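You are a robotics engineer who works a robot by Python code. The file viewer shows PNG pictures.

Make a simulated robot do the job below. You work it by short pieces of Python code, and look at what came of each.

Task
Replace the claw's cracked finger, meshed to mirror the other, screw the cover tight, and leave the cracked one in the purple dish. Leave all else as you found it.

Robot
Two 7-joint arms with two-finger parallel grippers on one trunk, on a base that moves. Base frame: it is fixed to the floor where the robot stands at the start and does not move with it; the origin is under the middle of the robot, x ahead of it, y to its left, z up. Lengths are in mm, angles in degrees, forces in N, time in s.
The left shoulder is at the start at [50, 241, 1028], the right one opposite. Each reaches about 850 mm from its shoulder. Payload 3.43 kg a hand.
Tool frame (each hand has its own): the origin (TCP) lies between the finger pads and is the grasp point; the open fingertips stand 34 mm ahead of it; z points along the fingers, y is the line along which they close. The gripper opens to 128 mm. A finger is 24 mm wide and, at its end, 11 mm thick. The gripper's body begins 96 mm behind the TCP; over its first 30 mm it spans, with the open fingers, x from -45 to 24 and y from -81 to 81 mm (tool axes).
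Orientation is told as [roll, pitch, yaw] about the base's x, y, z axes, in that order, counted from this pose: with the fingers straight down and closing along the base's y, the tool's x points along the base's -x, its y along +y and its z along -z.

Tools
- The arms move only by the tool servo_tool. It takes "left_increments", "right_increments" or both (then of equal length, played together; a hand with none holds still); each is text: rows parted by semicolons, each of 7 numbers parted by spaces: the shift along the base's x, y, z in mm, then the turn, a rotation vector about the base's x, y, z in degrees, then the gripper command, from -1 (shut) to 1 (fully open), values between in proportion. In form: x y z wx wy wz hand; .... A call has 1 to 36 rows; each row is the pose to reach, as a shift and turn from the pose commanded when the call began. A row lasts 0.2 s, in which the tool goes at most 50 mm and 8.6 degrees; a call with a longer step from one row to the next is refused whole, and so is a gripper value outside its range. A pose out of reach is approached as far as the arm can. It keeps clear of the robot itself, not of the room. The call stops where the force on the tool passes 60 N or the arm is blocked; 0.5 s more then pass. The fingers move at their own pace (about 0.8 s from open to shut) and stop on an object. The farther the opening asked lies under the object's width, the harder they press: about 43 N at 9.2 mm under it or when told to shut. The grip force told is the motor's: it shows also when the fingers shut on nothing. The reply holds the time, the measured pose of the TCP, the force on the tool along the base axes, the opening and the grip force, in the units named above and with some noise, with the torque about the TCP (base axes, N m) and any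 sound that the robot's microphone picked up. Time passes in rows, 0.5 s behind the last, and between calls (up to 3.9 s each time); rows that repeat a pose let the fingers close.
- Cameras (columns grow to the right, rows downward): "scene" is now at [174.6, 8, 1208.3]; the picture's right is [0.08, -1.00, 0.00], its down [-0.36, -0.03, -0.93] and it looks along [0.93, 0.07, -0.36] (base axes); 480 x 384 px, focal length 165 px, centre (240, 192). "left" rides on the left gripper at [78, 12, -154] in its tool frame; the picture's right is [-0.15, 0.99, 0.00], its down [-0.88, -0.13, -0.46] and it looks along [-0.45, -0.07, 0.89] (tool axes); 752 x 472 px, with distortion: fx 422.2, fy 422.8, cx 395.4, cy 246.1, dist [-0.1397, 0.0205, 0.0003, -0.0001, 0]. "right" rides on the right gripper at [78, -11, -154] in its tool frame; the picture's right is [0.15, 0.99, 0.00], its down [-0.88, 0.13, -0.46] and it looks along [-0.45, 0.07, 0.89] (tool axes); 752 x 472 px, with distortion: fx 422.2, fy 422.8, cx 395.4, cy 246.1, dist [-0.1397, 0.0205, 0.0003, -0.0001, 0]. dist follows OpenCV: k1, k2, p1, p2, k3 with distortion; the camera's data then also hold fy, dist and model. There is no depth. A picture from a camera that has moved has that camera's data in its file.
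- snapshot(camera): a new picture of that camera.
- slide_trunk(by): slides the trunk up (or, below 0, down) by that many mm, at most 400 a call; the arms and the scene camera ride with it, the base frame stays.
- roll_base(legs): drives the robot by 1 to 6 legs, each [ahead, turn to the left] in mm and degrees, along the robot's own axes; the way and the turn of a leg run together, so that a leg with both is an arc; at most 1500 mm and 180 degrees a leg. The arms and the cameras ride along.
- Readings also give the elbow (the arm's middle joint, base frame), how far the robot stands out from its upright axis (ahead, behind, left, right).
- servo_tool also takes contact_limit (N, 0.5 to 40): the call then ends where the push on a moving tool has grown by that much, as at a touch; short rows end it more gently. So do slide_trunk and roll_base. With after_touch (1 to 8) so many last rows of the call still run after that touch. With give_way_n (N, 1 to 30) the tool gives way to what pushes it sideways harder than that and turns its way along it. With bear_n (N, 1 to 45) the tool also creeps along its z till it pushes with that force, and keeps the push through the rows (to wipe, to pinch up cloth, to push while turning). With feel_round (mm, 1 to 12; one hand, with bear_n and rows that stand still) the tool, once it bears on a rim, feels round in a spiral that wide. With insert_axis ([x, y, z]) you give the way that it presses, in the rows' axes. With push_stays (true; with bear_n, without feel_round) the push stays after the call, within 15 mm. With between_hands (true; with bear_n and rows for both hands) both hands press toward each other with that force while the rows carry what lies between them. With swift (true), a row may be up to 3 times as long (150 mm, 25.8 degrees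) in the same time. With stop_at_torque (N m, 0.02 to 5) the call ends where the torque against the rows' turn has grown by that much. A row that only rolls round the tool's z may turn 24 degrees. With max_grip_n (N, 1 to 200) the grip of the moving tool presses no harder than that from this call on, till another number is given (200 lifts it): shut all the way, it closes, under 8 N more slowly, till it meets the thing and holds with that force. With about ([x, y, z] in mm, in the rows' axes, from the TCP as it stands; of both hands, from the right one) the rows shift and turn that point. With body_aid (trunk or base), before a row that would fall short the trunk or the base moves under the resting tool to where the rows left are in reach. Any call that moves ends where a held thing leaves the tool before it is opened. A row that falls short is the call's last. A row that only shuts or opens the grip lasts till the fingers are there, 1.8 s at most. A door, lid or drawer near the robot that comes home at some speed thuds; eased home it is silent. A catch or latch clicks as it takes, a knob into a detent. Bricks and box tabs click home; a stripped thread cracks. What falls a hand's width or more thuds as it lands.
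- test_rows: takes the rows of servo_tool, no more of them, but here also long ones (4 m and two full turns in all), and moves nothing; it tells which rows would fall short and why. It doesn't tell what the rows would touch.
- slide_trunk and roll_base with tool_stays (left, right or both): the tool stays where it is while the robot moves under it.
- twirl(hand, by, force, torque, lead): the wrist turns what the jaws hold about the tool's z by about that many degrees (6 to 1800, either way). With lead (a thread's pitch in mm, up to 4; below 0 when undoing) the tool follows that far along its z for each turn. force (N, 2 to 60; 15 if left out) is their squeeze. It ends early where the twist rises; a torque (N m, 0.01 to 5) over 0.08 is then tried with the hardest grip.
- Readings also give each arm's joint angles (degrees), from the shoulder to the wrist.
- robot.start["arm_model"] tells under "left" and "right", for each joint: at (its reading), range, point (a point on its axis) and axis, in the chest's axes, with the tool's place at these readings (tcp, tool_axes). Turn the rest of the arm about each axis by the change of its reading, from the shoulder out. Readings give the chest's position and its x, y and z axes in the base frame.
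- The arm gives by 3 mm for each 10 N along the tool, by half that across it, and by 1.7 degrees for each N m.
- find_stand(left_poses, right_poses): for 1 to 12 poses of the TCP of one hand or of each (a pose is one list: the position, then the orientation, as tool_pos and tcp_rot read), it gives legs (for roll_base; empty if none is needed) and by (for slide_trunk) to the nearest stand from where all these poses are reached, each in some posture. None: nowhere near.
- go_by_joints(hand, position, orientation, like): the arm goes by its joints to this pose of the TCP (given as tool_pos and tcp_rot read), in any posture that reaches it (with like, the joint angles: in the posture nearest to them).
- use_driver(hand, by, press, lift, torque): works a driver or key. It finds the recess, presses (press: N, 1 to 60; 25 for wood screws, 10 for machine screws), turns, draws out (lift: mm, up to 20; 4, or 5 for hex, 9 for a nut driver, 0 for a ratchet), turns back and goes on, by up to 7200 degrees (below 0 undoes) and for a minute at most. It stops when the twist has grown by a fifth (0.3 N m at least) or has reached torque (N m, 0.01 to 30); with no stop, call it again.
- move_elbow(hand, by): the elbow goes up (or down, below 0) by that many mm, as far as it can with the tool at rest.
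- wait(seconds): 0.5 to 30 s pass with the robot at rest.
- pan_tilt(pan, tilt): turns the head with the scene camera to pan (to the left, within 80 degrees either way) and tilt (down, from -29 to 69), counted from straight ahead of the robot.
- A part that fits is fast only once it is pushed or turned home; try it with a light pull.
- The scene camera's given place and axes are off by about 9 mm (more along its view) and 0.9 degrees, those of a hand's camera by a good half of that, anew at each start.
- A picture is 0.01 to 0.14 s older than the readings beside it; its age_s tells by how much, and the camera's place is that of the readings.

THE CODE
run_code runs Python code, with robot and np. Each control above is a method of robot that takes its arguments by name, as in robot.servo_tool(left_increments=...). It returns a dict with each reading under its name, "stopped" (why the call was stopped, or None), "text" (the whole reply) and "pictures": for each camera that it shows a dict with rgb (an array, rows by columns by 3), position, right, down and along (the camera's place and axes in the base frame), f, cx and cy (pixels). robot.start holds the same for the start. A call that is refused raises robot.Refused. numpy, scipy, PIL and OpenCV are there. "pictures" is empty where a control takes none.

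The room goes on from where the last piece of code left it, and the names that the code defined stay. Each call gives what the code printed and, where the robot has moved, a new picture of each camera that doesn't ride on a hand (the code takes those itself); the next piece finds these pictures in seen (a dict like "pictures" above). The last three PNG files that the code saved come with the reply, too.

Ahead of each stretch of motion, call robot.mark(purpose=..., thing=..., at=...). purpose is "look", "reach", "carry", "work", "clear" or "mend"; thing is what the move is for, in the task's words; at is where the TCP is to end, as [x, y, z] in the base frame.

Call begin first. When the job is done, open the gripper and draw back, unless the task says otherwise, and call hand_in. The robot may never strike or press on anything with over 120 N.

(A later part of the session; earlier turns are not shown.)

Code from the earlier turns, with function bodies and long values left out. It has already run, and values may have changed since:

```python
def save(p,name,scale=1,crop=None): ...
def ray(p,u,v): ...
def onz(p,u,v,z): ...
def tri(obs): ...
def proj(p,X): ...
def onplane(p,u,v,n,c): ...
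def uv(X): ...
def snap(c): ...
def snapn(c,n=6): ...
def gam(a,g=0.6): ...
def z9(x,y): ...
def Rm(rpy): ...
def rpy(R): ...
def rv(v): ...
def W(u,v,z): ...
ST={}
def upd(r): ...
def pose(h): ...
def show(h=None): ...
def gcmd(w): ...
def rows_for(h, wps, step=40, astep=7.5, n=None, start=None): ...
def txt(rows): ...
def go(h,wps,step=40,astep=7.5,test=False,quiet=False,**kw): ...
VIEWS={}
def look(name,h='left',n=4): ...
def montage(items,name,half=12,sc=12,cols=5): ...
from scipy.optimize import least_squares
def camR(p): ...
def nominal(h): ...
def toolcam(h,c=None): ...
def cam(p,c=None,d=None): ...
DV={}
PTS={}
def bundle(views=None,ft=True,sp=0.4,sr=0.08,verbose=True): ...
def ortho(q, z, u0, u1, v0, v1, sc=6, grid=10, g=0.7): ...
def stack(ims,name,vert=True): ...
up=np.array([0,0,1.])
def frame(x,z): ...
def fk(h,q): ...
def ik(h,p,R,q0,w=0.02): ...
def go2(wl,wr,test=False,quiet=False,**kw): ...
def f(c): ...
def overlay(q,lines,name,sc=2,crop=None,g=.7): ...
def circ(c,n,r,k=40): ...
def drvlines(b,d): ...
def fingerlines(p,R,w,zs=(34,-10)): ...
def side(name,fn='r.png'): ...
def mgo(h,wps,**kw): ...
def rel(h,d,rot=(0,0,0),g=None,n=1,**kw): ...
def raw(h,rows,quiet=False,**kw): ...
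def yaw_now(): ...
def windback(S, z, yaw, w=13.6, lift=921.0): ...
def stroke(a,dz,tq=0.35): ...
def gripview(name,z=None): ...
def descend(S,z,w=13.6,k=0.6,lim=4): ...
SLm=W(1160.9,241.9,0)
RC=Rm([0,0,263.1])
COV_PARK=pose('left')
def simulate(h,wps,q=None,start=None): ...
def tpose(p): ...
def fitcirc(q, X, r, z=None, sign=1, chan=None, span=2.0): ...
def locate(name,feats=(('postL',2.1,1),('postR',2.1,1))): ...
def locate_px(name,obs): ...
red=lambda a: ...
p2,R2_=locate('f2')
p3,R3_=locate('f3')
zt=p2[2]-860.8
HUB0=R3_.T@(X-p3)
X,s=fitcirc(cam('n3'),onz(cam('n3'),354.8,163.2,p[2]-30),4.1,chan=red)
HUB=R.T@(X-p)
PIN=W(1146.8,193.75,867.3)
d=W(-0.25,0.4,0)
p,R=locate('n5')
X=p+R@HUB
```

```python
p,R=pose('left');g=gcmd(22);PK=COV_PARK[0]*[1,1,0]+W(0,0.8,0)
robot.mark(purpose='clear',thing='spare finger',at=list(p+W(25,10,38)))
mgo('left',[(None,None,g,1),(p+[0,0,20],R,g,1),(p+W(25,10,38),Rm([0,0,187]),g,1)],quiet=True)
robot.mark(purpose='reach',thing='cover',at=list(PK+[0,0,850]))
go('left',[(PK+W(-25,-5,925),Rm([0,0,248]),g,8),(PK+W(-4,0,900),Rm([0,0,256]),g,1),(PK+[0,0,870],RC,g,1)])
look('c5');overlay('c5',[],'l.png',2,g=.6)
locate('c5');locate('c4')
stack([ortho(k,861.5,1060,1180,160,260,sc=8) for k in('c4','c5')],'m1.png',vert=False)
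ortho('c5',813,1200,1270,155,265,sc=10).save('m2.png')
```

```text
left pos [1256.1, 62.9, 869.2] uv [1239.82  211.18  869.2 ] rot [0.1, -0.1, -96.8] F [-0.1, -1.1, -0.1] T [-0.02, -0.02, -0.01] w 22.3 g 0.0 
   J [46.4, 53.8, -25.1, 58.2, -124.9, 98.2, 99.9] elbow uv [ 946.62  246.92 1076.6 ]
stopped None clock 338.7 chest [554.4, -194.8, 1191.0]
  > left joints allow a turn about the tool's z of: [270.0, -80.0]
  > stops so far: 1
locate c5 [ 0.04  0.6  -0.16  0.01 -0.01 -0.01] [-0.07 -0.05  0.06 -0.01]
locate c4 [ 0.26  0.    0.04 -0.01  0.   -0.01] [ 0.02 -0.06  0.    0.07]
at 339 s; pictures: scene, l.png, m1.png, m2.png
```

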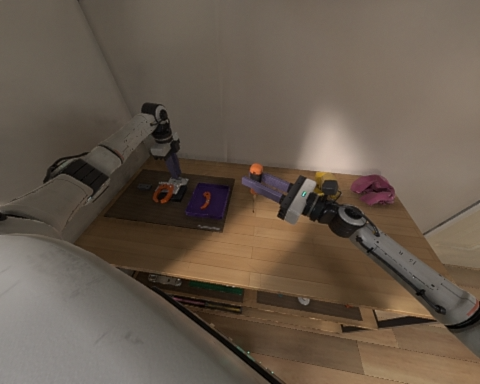

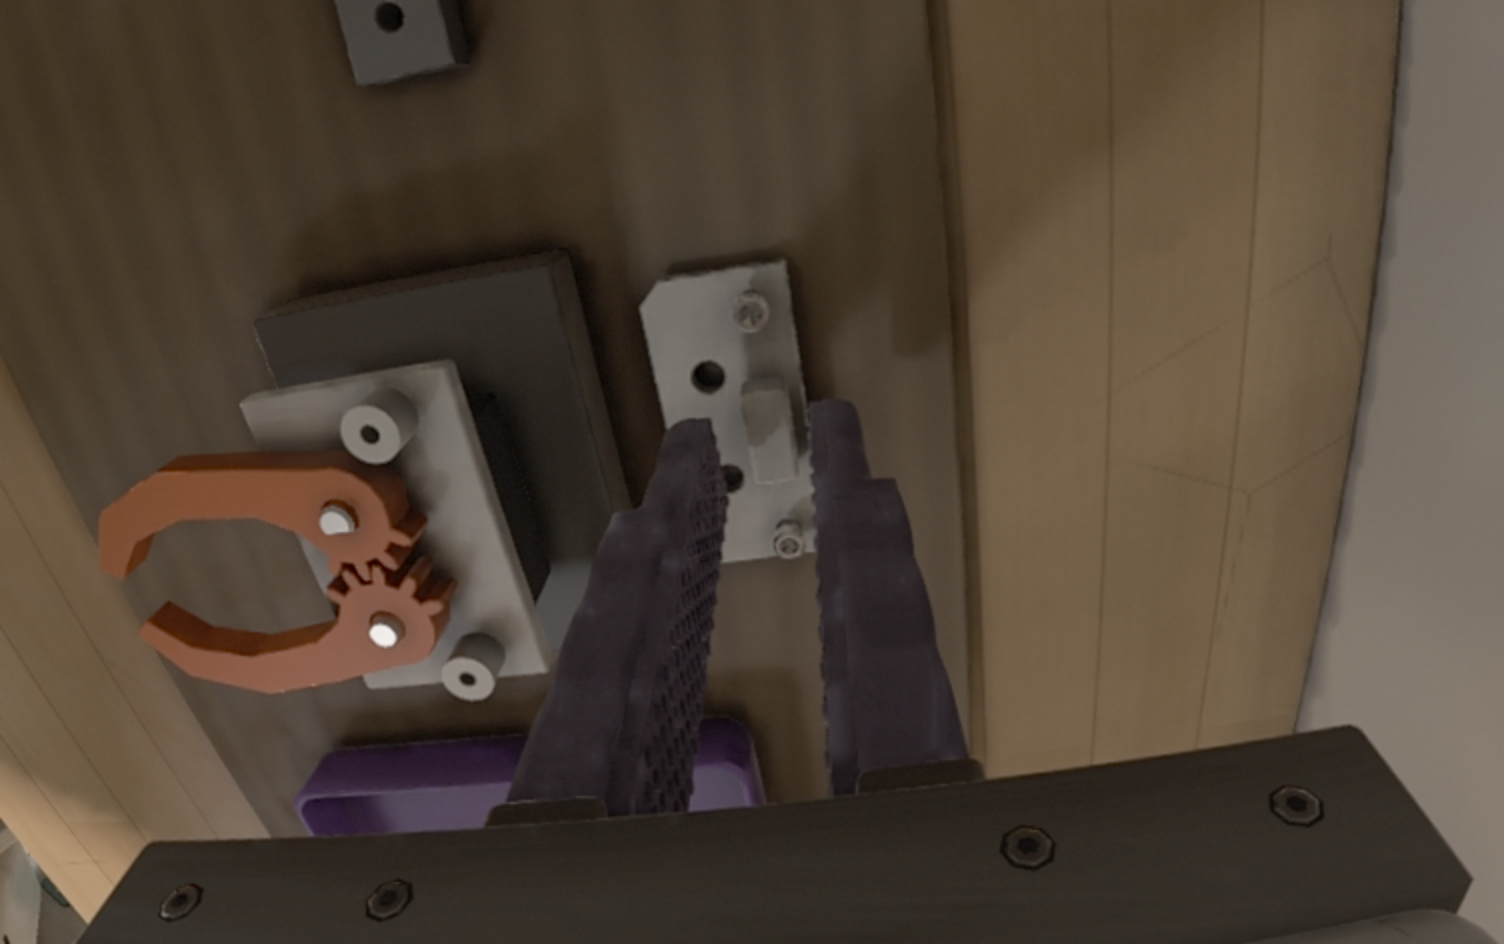

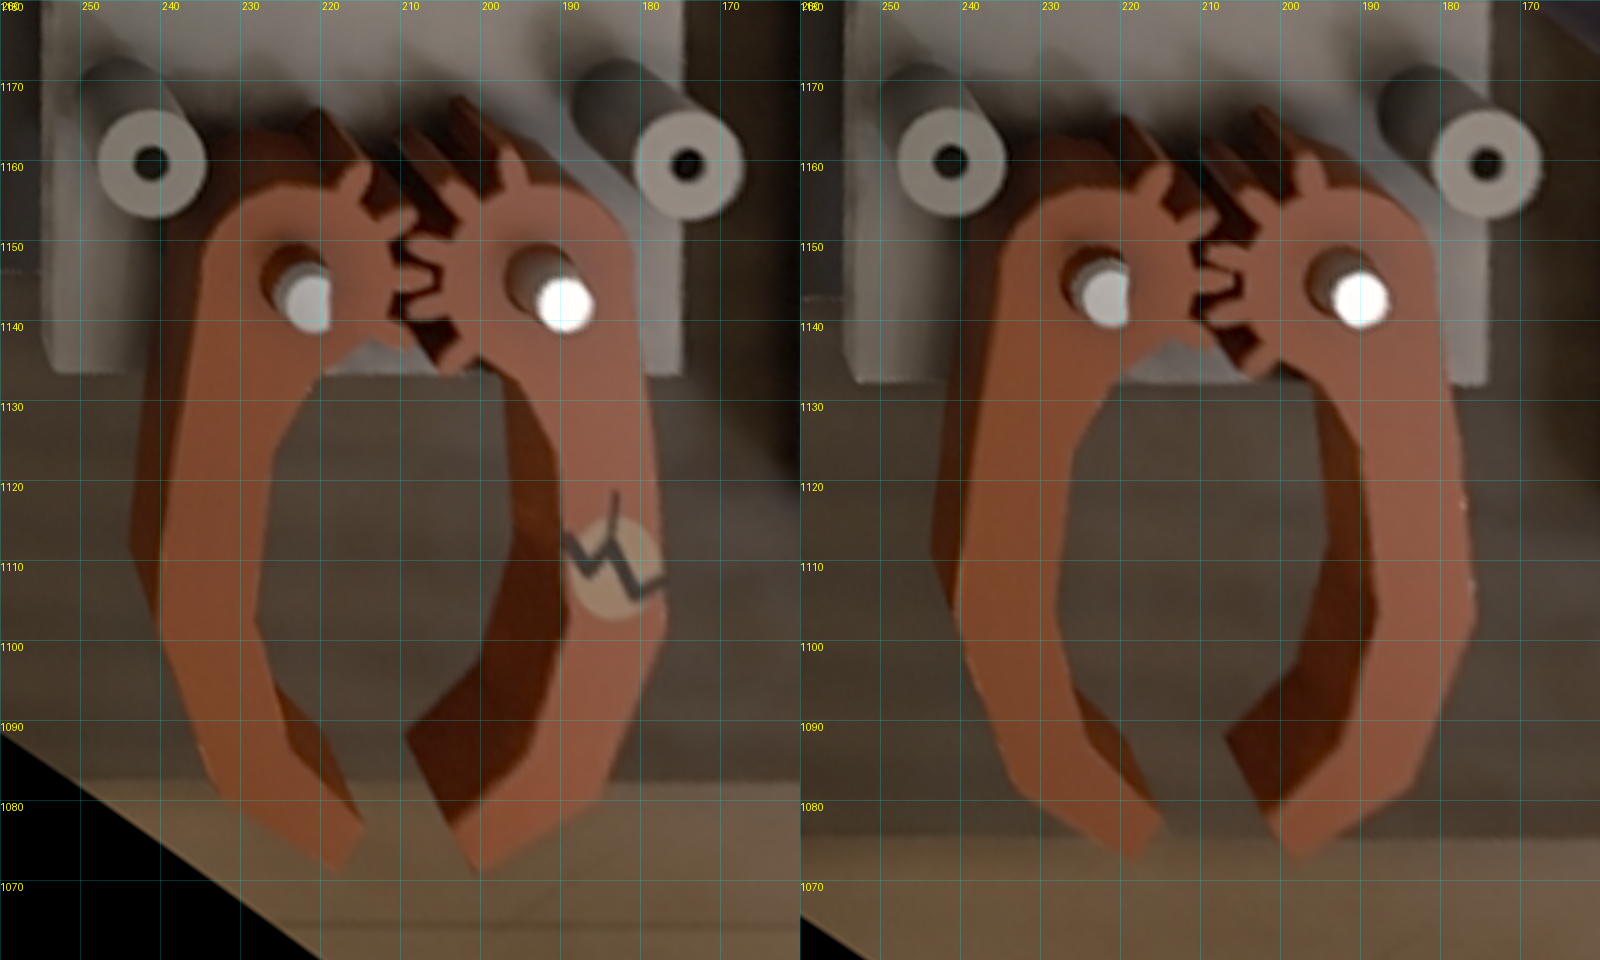

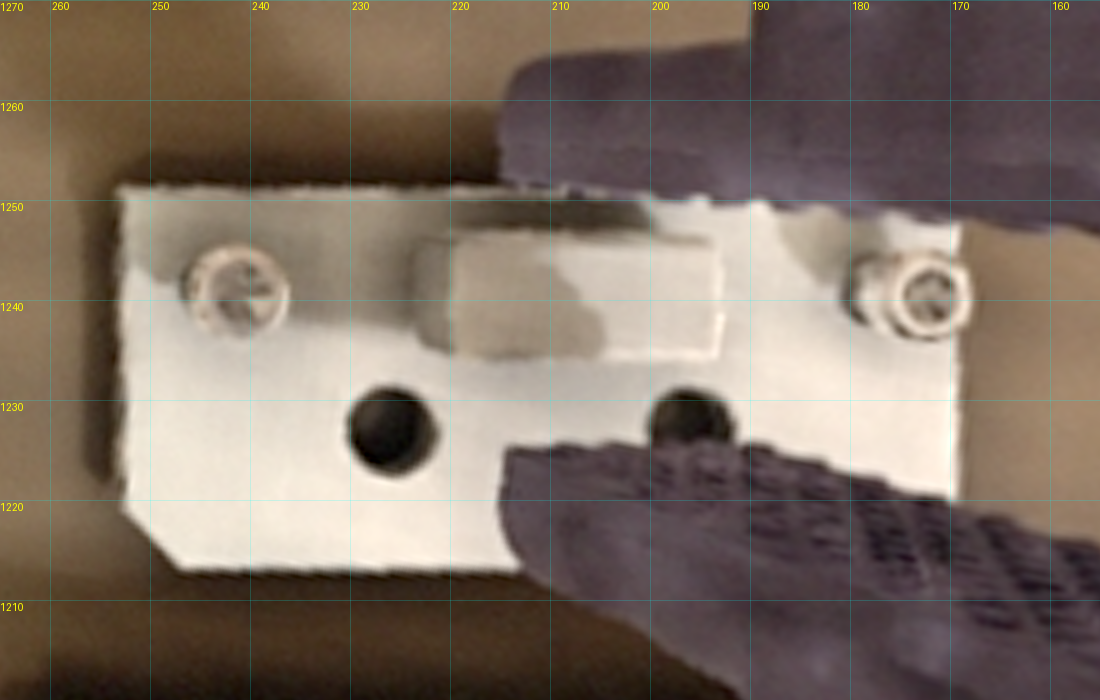

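```python
p,R=locate('c5');d=W(1241,211,850)-p
raw('left',[list(d*k)+[0,0,0,g] for k in(.4,.75,1)]+[list(d)+[0,0,0,-1]],max_grip_n=40)
look('c6');p,R=pose('left')
T=W(1160.8,208.8,917)
robot.mark(purpose='carry',thing='cover',at=list(T*[1,1,0]+[0,0,905]))
mgo('left',[(p+[0,0,5],R,-1,1),(p+[0,0,15],R,-1,1),(p+[0,0,42],R,-1,1),(p+W(-6,0,68),R,-1,1),(p+W(-28,0,80),R,-1,1),(T+W(22,0,11),RC,-1,1),(T+W(4,0,6),RC,-1,1),(T,RC,-1,1)])
look('c7');stack([overlay(k,[],None,4,crop=(220,70,470,330),g=.6) for k in('c3','c7')],'l.png',vert=False)
```

```text
locate c5 [ 0.04  0.6  -0.16  0.01 -0.01 -0.01] [-0.07 -0.05  0.06 -0.01]
left pos [1257.9, 62.0, 850.2] uv [1241.71  210.5   850.2 ] rot [0.1, 0.0, -96.9] F [1.0, -0.2, 1.3] T [-0.01, 0.0, -0.01] w 10.4 g 43.3 
   J [45.3, 52.9, -25.6, 56.7, -125.2, 95.7, 99.4] elbow uv [ 944.6   246.18 1069.9 ]
stopped None clock 340.2 chest [554.5, -194.8, 1191.0]
  > left joints allow a turn about the tool's z of: [270.0, -80.0]
  > stops so far: 1
left pos [1176.5, 70.7, 918.5] uv [1159.85  209.5   918.5 ] rot [-0.2, 0.0, -96.9] F [0.3, -1.4, -0.1] T [-0.01, 0.02, -0.01] w 10.4 g 43.1 
   J [30.1, 72.5, -21.7, 87.5, -105.7, 98.7, 116.2] elbow uv [ 884.48  325.52 1113.6 ]
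stopped None clock 342.2 chest [554.6, -194.9, 1190.7]
  > left joints allow a turn about the tool's z of: [290.0, -60.0]
  > stops so far: 1
at 342 s; pictures: scene, l.png
```

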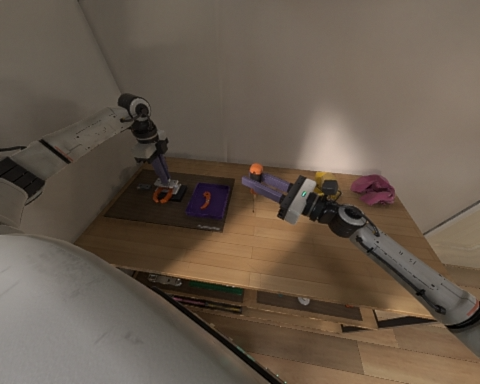

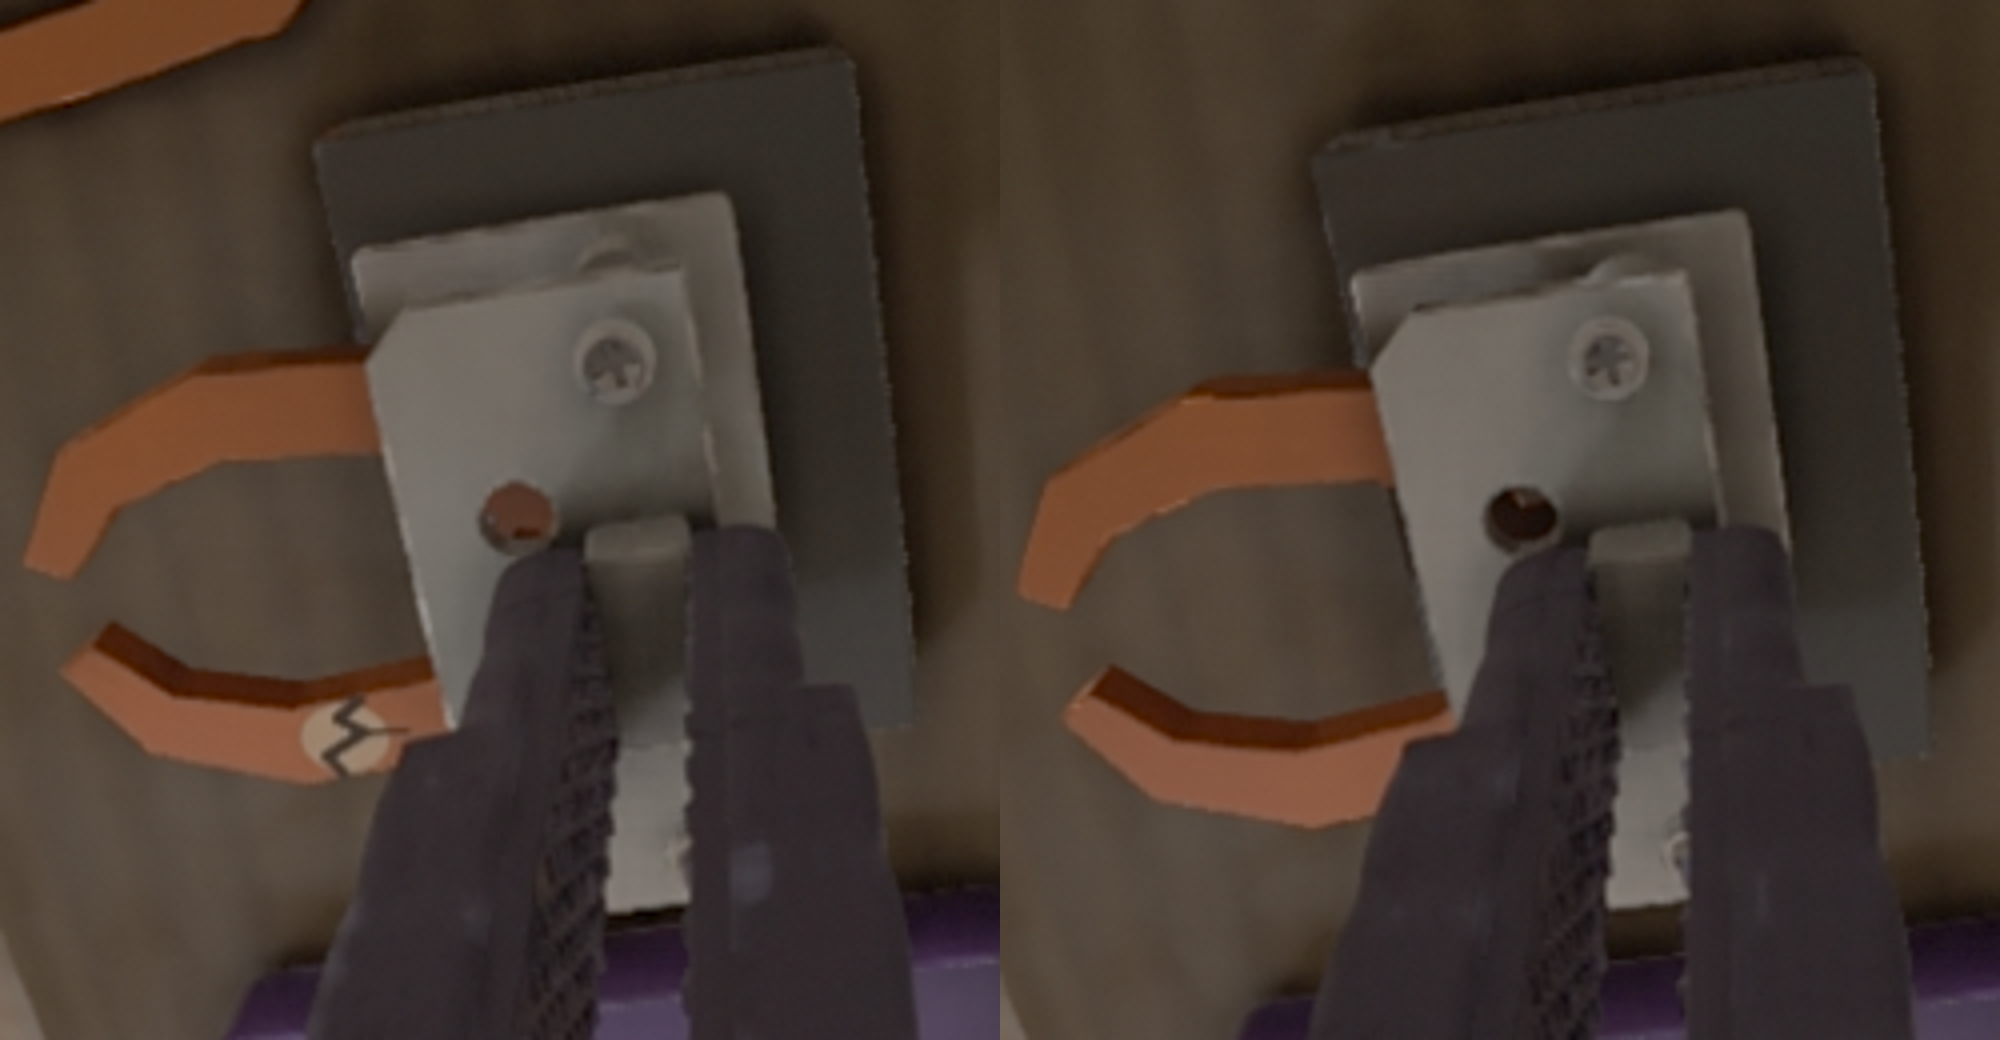

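```python
from scipy.ndimage import gaussian_filter1d
def edge(q,z,axis,c,lo,hi,sign,span=2.5):
    # axis 'u': edge of constant u near c, for v in lo..hi; sign=+1: brighter toward + axis
    sc=20
    a=ortho(q,z,c-span,c+span,lo,hi,sc=sc,grid=None) if axis=='u' else ortho(q,z,lo,hi,c-span,c+span,sc=sc,grid=None)
    pr=a.mean(2).mean(1 if axis=='u' else 0);gr=-sign*gaussian_filter1d(pr,3,order=1);i=np.argmax(gr)
    return round(c+span-(i+.5)/sc,2)
def plate(k): return edge(k,848,'v',250.8,1128,1170,-1),edge(k,852.5,'u',1176.9,235,248,-1),edge(k,852.5,'u',1124.8,243,248,1)
for k in('c4','c5','t6_1','f0','n0'): print(k,plate(k),uv(cam(k)['position']))
PTS['pinL']=W(1146.8,223.8,867.3)
for k in('c4','c5','n0','f0'): print(k,'pinL',uv(fitcirc(cam(k),PTS['pinL'],3.4,sign=-1)[0]),'pinR',uv(fitcirc(cam(k),PTS['pinR'],3.3,sign=-1)[0]))
for k in('c0','c1','c2','c3','c7'): print(k,plate(k),uv(cam(k)['position']),uv(fitcirc(cam(k),PTS['pinL'],3.4,sign=-1)[0]))
p,R=tpose(VIEWS['c7']);zc=p[2]-37.2;print(zc)
print('cover orig',uv(fitcirc(cam('t6_1'),PTS['pL'],4.4)[0]),edge('t6_1',868,'u',1132.7,228,238,1),edge('t6_1',868,'u',1132.7,183,193,1))
print('cover now',uv(fitcirc(cam('c7'),PTS['pL'],4.4,z=zc,span=3)[0]),edge('c7',zc,'u',1132,232,242,1),edge('c7',zc,'u',1132,200,220,1),edge('c7',zc,'u',1132,187,195,1))
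stack([ortho('c7',zc,1115,1185,160,260,sc=12,grid=5)],'m1.png')
```

```text
c4 (np.float64(250.98), np.float64(1176.48), np.float64(1125.27)) [1259.13  294.43 1001.32]
c5 (np.float64(250.98), np.float64(1179.12), np.float64(1125.18)) [1258.13  296.38 1022.14]
t6_1 (np.float64(250.88), np.float64(1177.23), np.float64(1124.97)) [1141.31  259.16 1062.67]
f0 (np.float64(252.42), np.float64(1177.78), np.float64(1125.08)) [1210.2   167.24 1080.34]
n0 (np.float64(250.88), np.float64(1179.38), np.float64(1124.77)) [1160.56  272.77 1015.68]
c4 pinL [1146.85  224.05  867.3 ] pinR [1146.72  193.68  867.28]
c5 pinL [1146.8  223.9  867.3] pinR [1146.67  193.73  867.28]
n0 pinL [1147.1   224.65  867.3 ] pinR [1146.72  193.73  867.28]
f0 pinL [1146.9  223.9  867.3] pinR [1146.77  193.58  867.28]
c0 (np.float64(250.78), np.float64(1177.78), np.float64(1125.32)) [1179.29  291.86 1076.24] [1147.    223.75  867.3 ]
c1 (np.float64(251.08), np.float64(1176.78), np.float64(1124.47)) [1178.46  291.45 1058.64] [1145.9   224.35  867.3 ]
c2 (np.float64(250.12), np.float64(1177.32), np.float64(1125.18)) [1178.81  290.9  1058.  ] [1146.75  223.1   867.3 ]
c3 (np.float64(250.68), np.float64(1177.53), np.float64(1125.42)) [1179.    290.85 1080.02] [1148.3   221.55  867.3 ]
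c7 (np.float64(250.98), np.float64(1177.98), np.float64(1125.52)) [1177.88  293.88 1071.06] [1146.05  225.05  867.3 ]
880.7880595889692
cover orig [1146.67  223.95  867.78] 1132.73 1132.62
cover now [1145.92  224.7   880.79] 1132.32 1132.32 1132.78
at 342 s; pictures: m1.png
```

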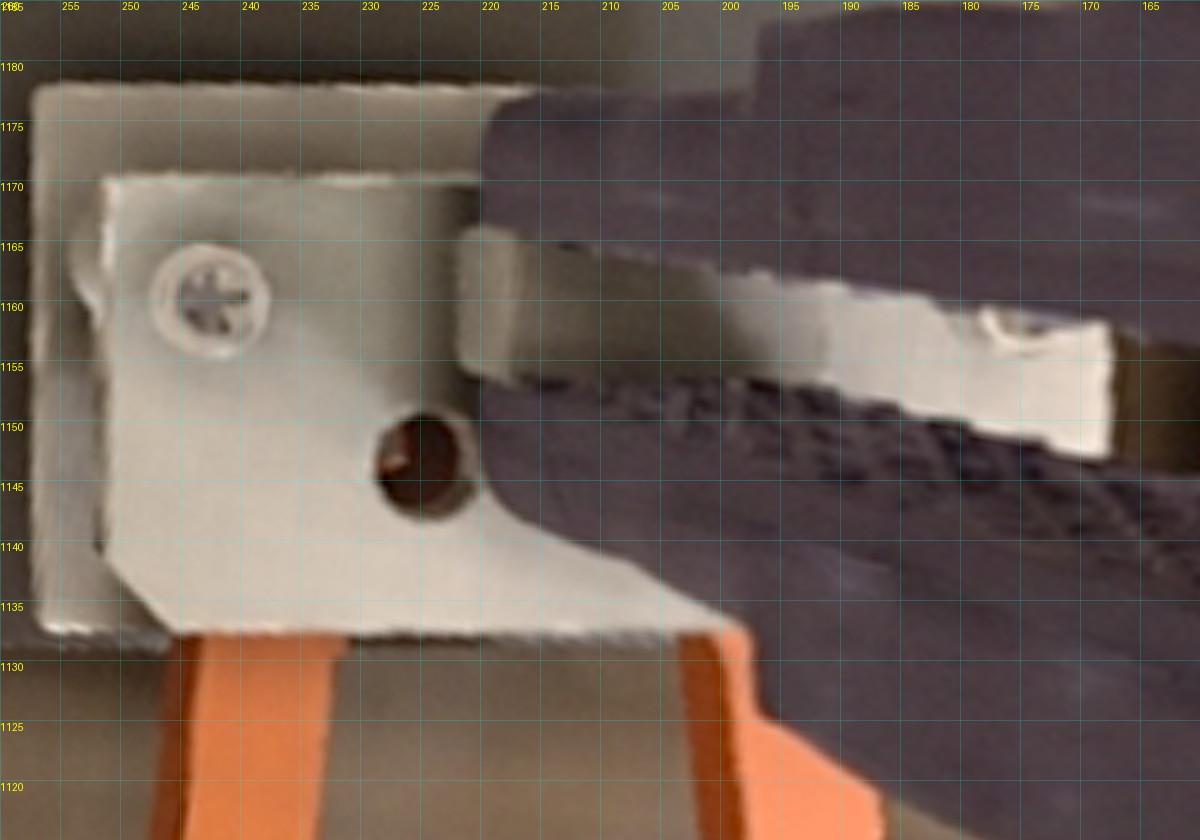

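```python
def coverr(k):
    p,R=tpose(VIEWS[k]);zc=p[2]-37.2;pl=plate(k);h=uv(fitcirc(cam(k),PTS['pL'],4.4,z=zc,span=3)[0]);e=edge(k,zc,'u',1132.5,205,242,1);e2=edge(k,zc,'v',167,1149,1156,1)
    du=(h[0]-1146.7+e-1132.7)/2-(pl[1]-1177.45+pl[2]-1125.1)/2;dv=(h[1]-223.85+e2-166.85)/2-(pl[0]-250.9)
    print(k,pl,h,e,e2,'err',round(du,2),round(dv,2),'zc',round(zc,1));return du,dv
coverr('c7')
rel('left',W(1.05,-0.7,-5),n=2,quiet=True);look('c8');du,dv=coverr('c8')
if np.hypot(du,dv)<1.2:
    d=W(-du,-dv,0)*0.9
    raw('left',[list(d+[0,0,-z])+[0,0,0,-1] for z in(.5,1.5,3,4.5,6,7.5,9,10.5,12)],contact_limit=4)
    look('c9');coverr('c9')
    stack([overlay(k,[],None,8,crop=(300,120,420,310),g=.6) for k in('c2','c9')],'l.png',vert=False)
```

```text
c7 (np.float64(250.98), np.float64(1177.98), np.float64(1125.52)) [1145.92  224.7   880.79] 1132.28 167.52 err -1.08 0.68 zc 880.8
c8 (np.float64(250.08), np.float64(1178.12), np.float64(1126.08)) [1147.47  222.1   874.32] 1133.82 165.02 err 0.12 -0.97 zc 874.3
left pos [1178.2, 69.9, 906.9] uv [1161.64  208.91  906.9 ] rot [-0.1, 0.0, -96.9] F [0.7, 0.9, 0.9] T [0.01, 0.03, -0.03] w 10.4 g 43.0 
   J [29.6, 71.8, -22.3, 86.7, -106.4, 97.4, 115.8] elbow uv [ 884.9   318.62 1106.2 ]
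stopped stopped in row 8 (left hand): the force on the tool changed by as much as was asked; the commanded pose now lies on the row's line, as far along as the tool got clock 345.2 chest [554.4, -194.9, 1190.6]
  > left joints allow a turn about the tool's z of: [290.0, -60.0]
  > stops so far: 1
  > stopped in row 8 (left hand): the force on the tool changed by as much as was asked; the commanded pose now lies on the row's line, as far along as the tool got
c9 (np.float64(250.78), np.float64(1177.73), np.float64(1125.42)) [1147.52  224.25  869.5 ] 1133.97 166.92 err 0.74 0.35 zc 869.5
at 345 s; pictures: scene, l.png
```

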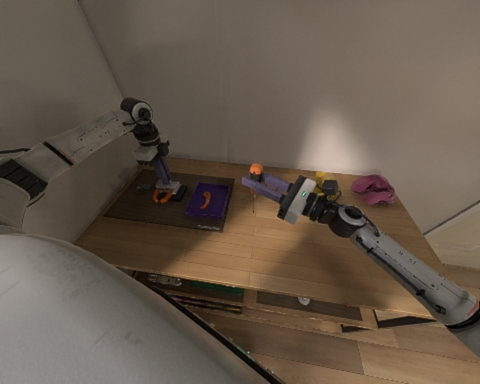

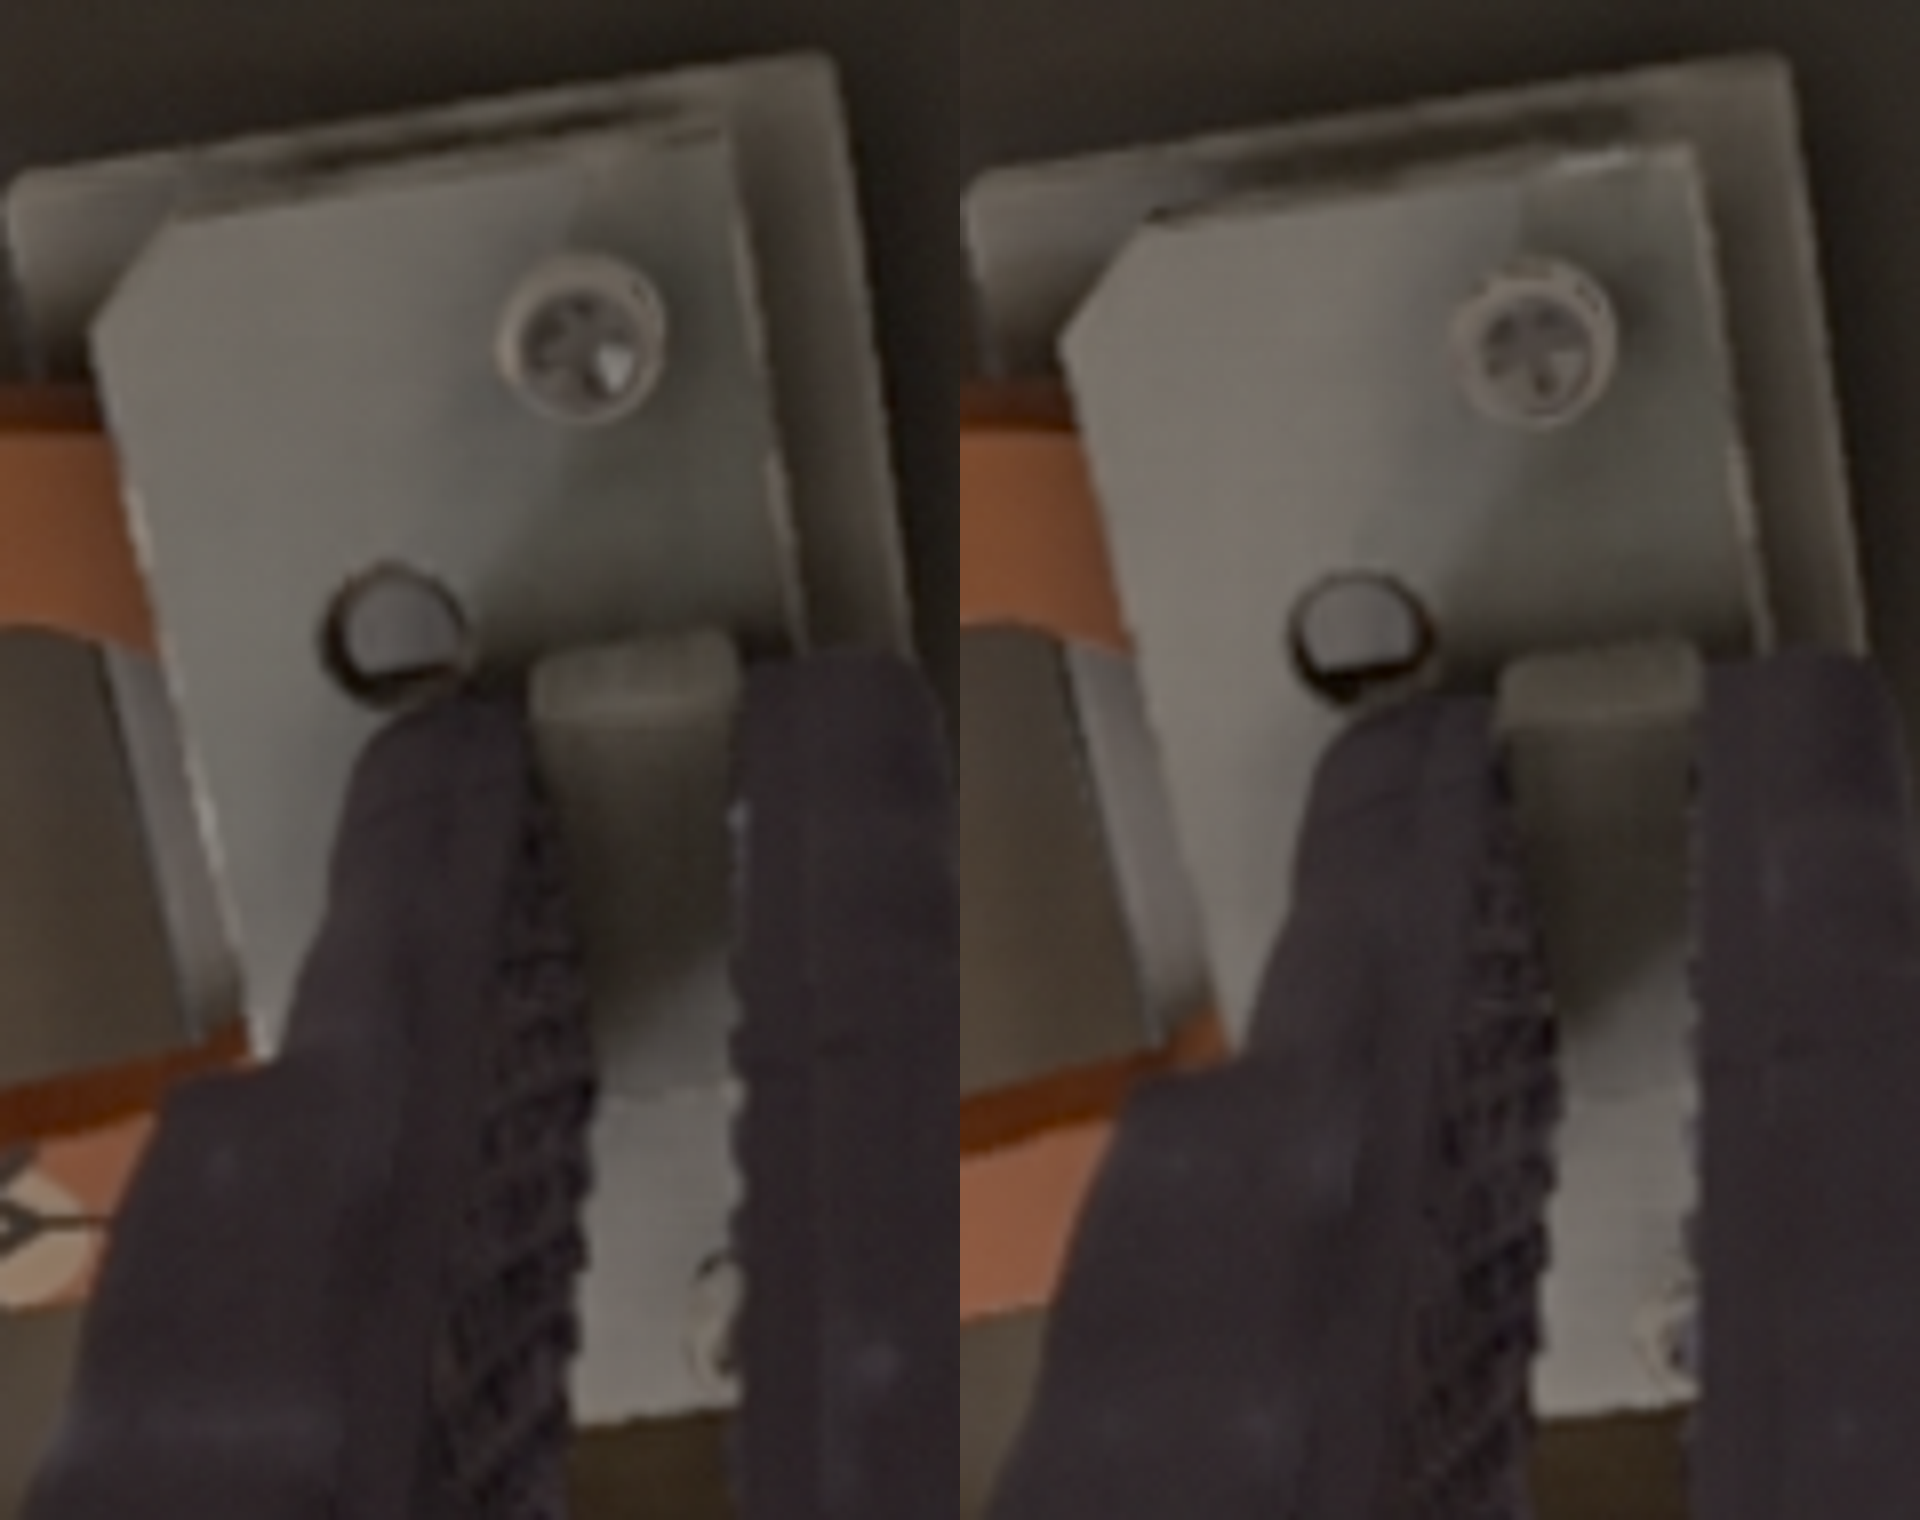

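```python
p,R=pose('left');g=gcmd(20)
robot.mark(purpose='reach',thing='cover screw',at=list(SLm+[0,0,908]))
mgo('left',[(None,None,g,1),(p+[0,0,17],R,g,1),(p+W(0,12,20),Rm([0,0,271]),g,1),(p+W(0,25,20),Rm([0,0,279]),gcmd(14),1),(SLm+[0,0,924],Rm([0,0,287]),gcmd(14),1)],max_grip_n=20)
look('v0');overlay('v0',[],'l.png',6,crop=(260,130,460,340),g=.6)
look('rv0','right',8);stack([overlay(k,[],None,14,crop=(270,180,340,250)) for k in('ru0','rv0')],'r.png',vert=False)
print(plate('v0'));stack([ortho('v0',868,1125,1180,160,260,sc=12,grid=5),ortho('c0',868,1125,1180,160,260,sc=12,grid=5)],'m1.png')
```

```text
left pos [1180.1, 102.2, 924.2] uv [1159.7   241.21  924.2 ] rot [0.0, 0.0, -73.1] F [-0.1, 0.1, -0.5] T [-0.04, 0.02, 0.0] w 15.7 g 0.1 
   J [26.9, 75.9, -19.0, 84.6, -103.4, 97.2, 135.1] elbow uv [ 872.03  333.6  1128.3 ]
stopped None clock 347.4 chest [554.5, -194.9, 1190.7]
  > left joints allow a turn about the tool's z of: [300.0, -40.0]
  > stops so far: 1
(np.float64(250.32), np.float64(1177.18), np.float64(1124.97))
at 347 s; pictures: scene, l.png, r.png, m1.png
```

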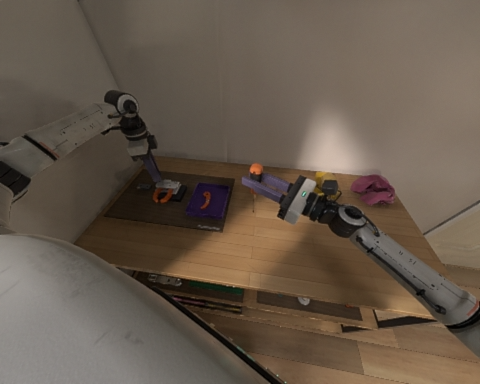

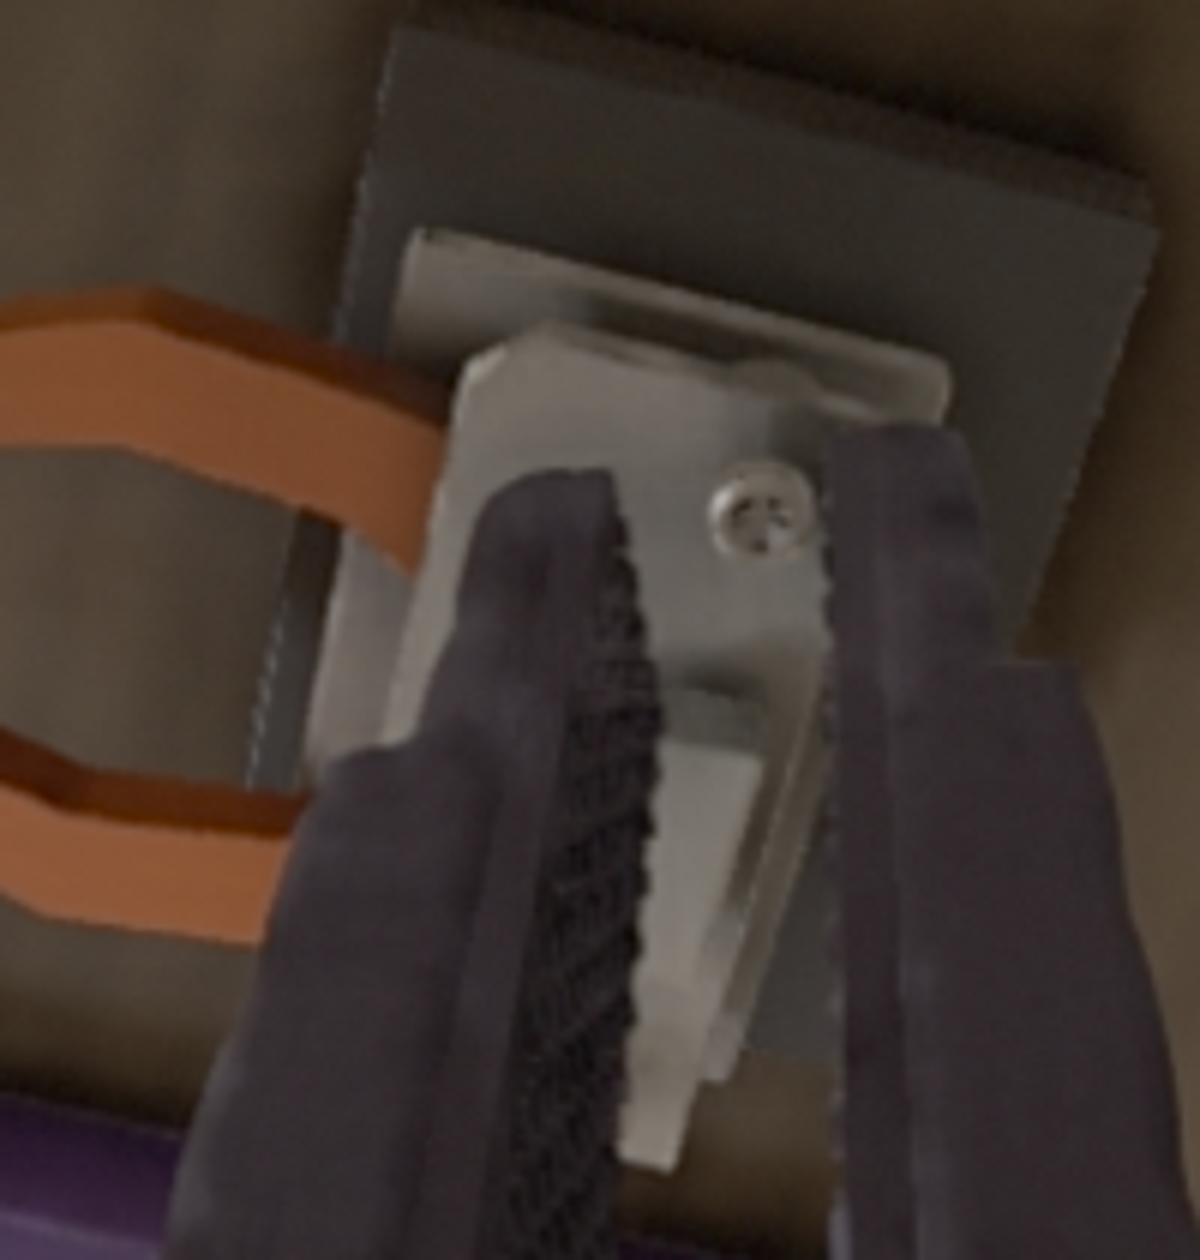

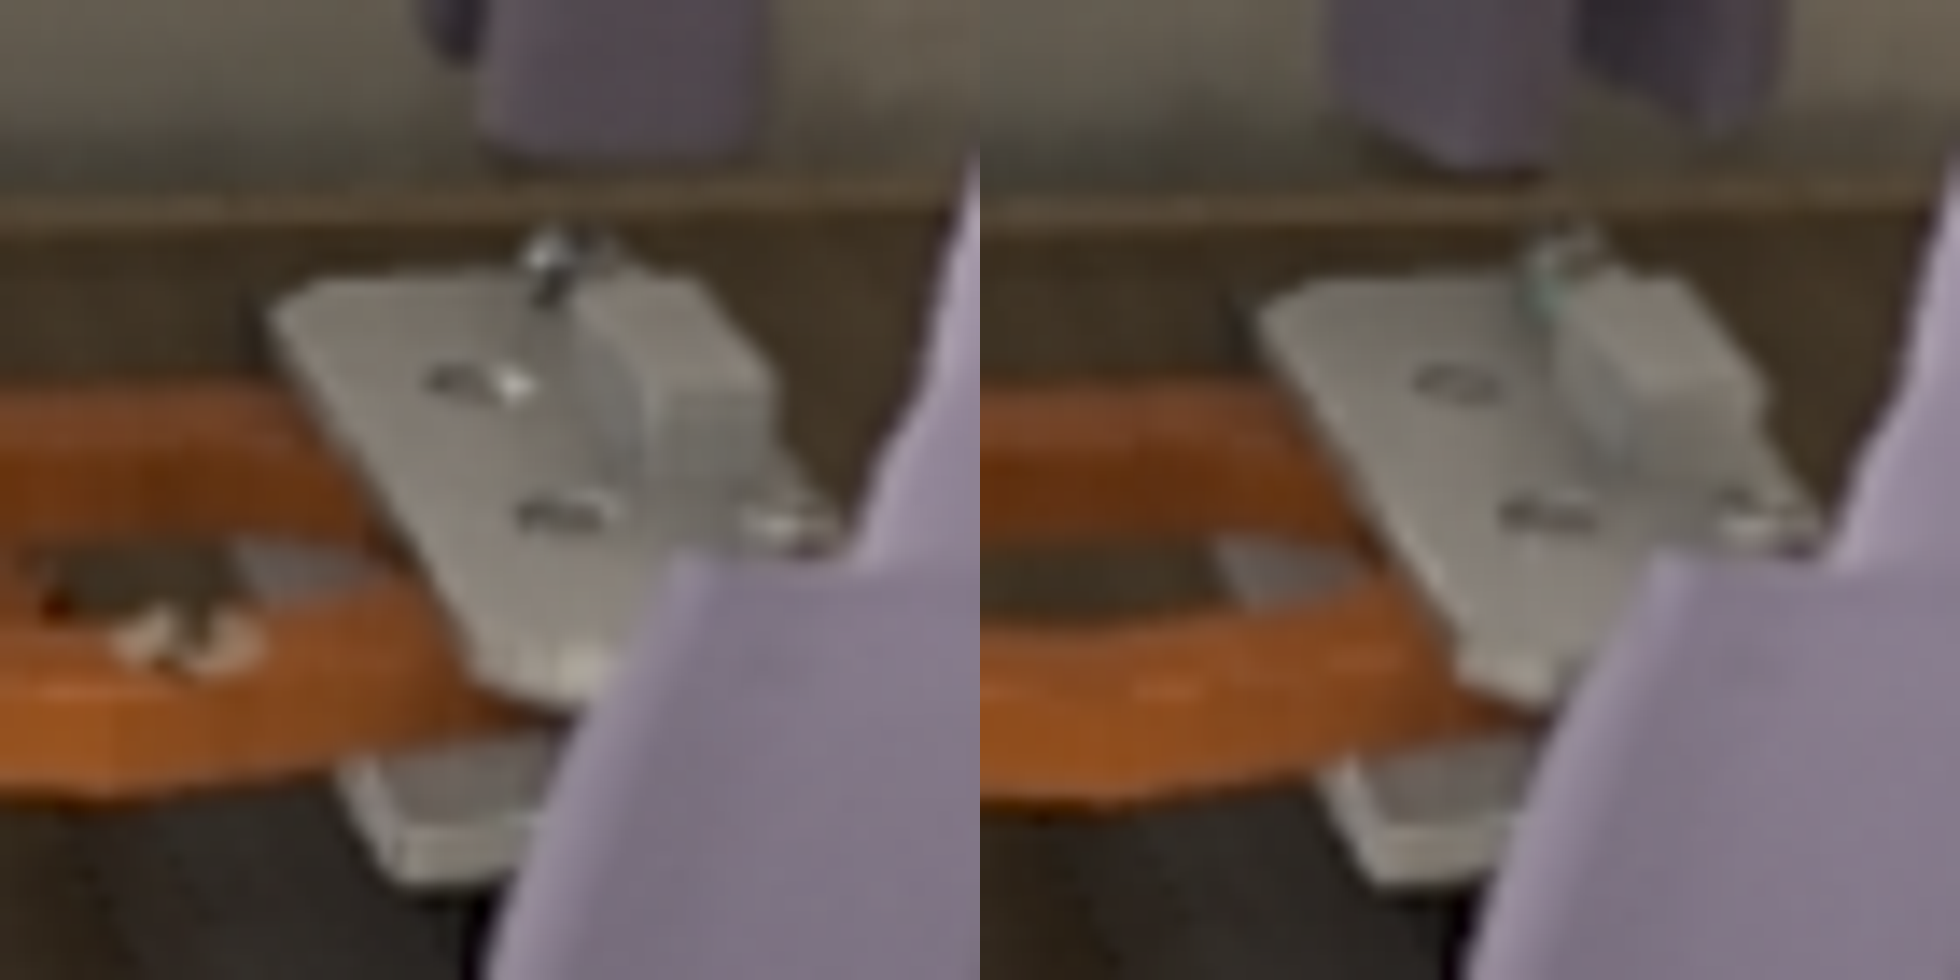

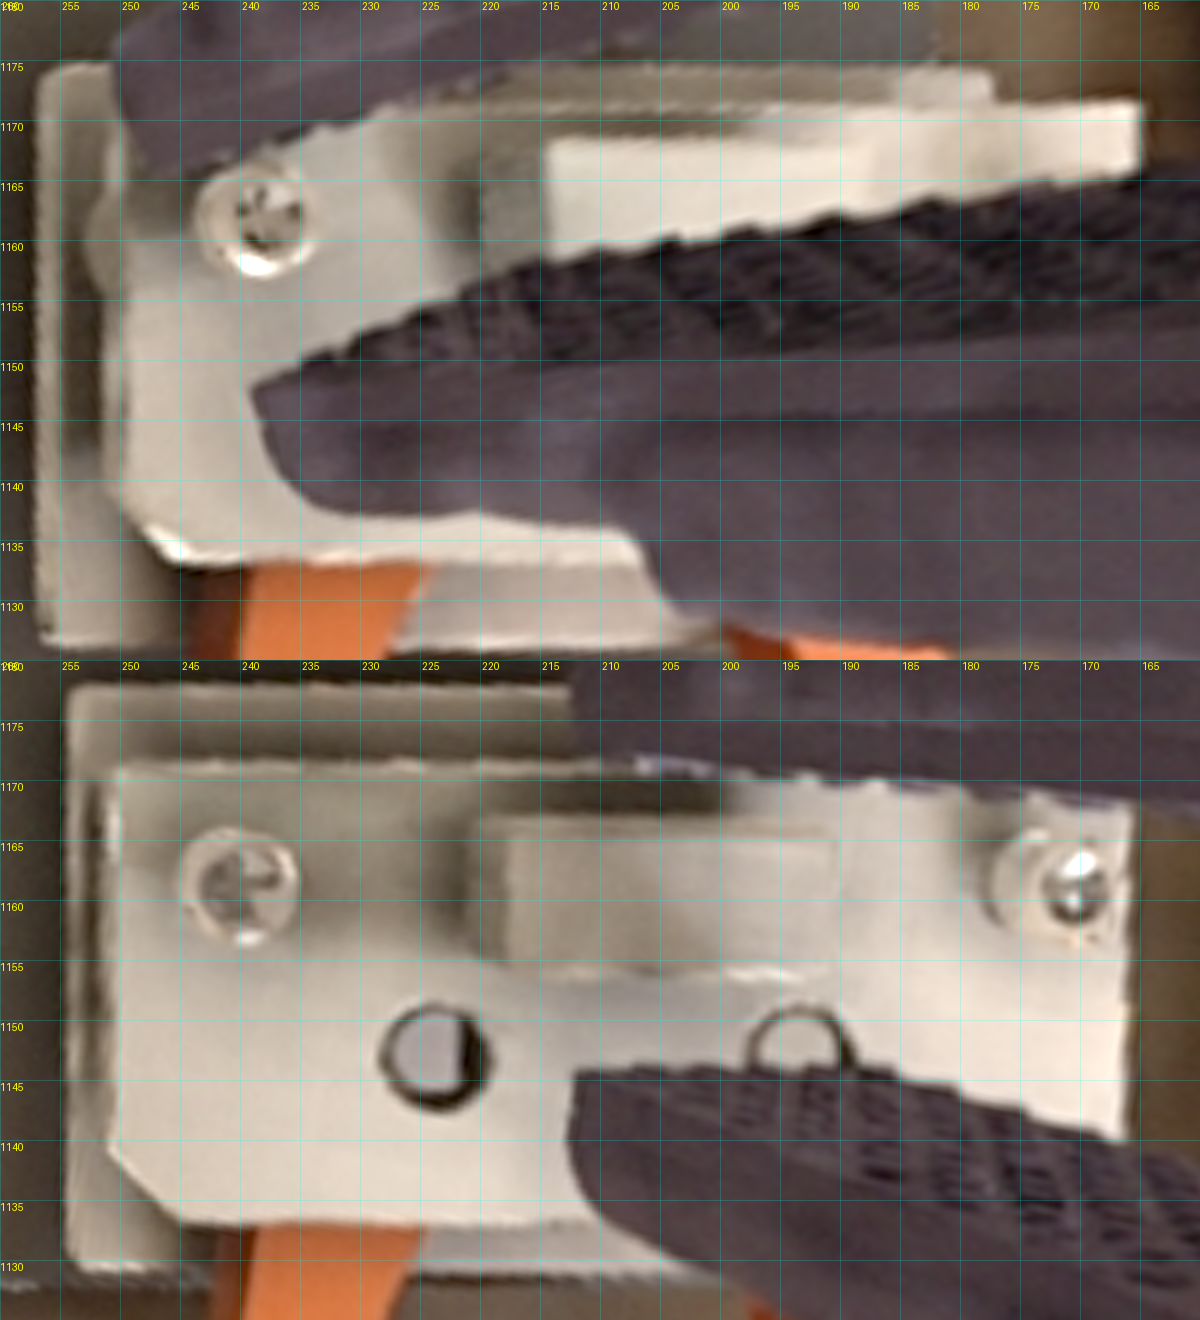

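```python
def stroke_in(a,press=1.5,pull=0,tq=0.3):
    n=int(np.ceil(abs(a)/23.5));z0=pose('left')[0][2]
    rows=[[0,0,0,0,0,0,-1]]+([[0,0,-press,0,0,0,-1]] if press else [])+[[0,0,-press,0,0,a*(i+1)/n,-1] for i in range(n)]+([[0,0,pull,0,0,a,-1]] if pull else [])
    raw('left',rows,stop_at_torque=tq,quiet=True);rise=pose('left')[0][2]-z0
    print('stroke: rise',round(rise,1),uv(pose('left')[0]),ST['left_tcp_rot'],'F',ST['left_ft_force'],'T',ST['left_wrist_torque'],'w',ST['left_grip_width'],ST['left_grasp_force'],ST['stopped'],'J7',ST['left_joint angles'][6],[l for l in ST['text'].split('\n') if 'sound' in l or 'heard' in l])
    return rise
SLm=W(1160.9,241.8,0)
robot.mark(purpose='work',thing='cover screw',at=list(SLm+[0,0,904]))
if descend(SLm,908.5,w=15.7):
    i0=gripview('v1');stroke_in(-292,press=2.0,pull=2.3);IN={'L':292,'R':0}
    look('v2');stack([i0,overlay('v2',[],None,8,crop=(220,180,425,280),g=.6)],'l.png',vert=False)
```

```text
down [  1.42   0.23 907.3 ] tool err [ 0.36 -1.39  0.  ] None [0.3, 0.9, -0.5]
stroke: rise 1.4 [1160.56  241.61  908.7 ] [-0.3, 0.2, -4.8] F [0.7, 0.6, -6.2] T [0.01, -0.03, 0.01] w 7.5 28.2 None J7 -156.2 []
at 353 s; pictures: scene
```

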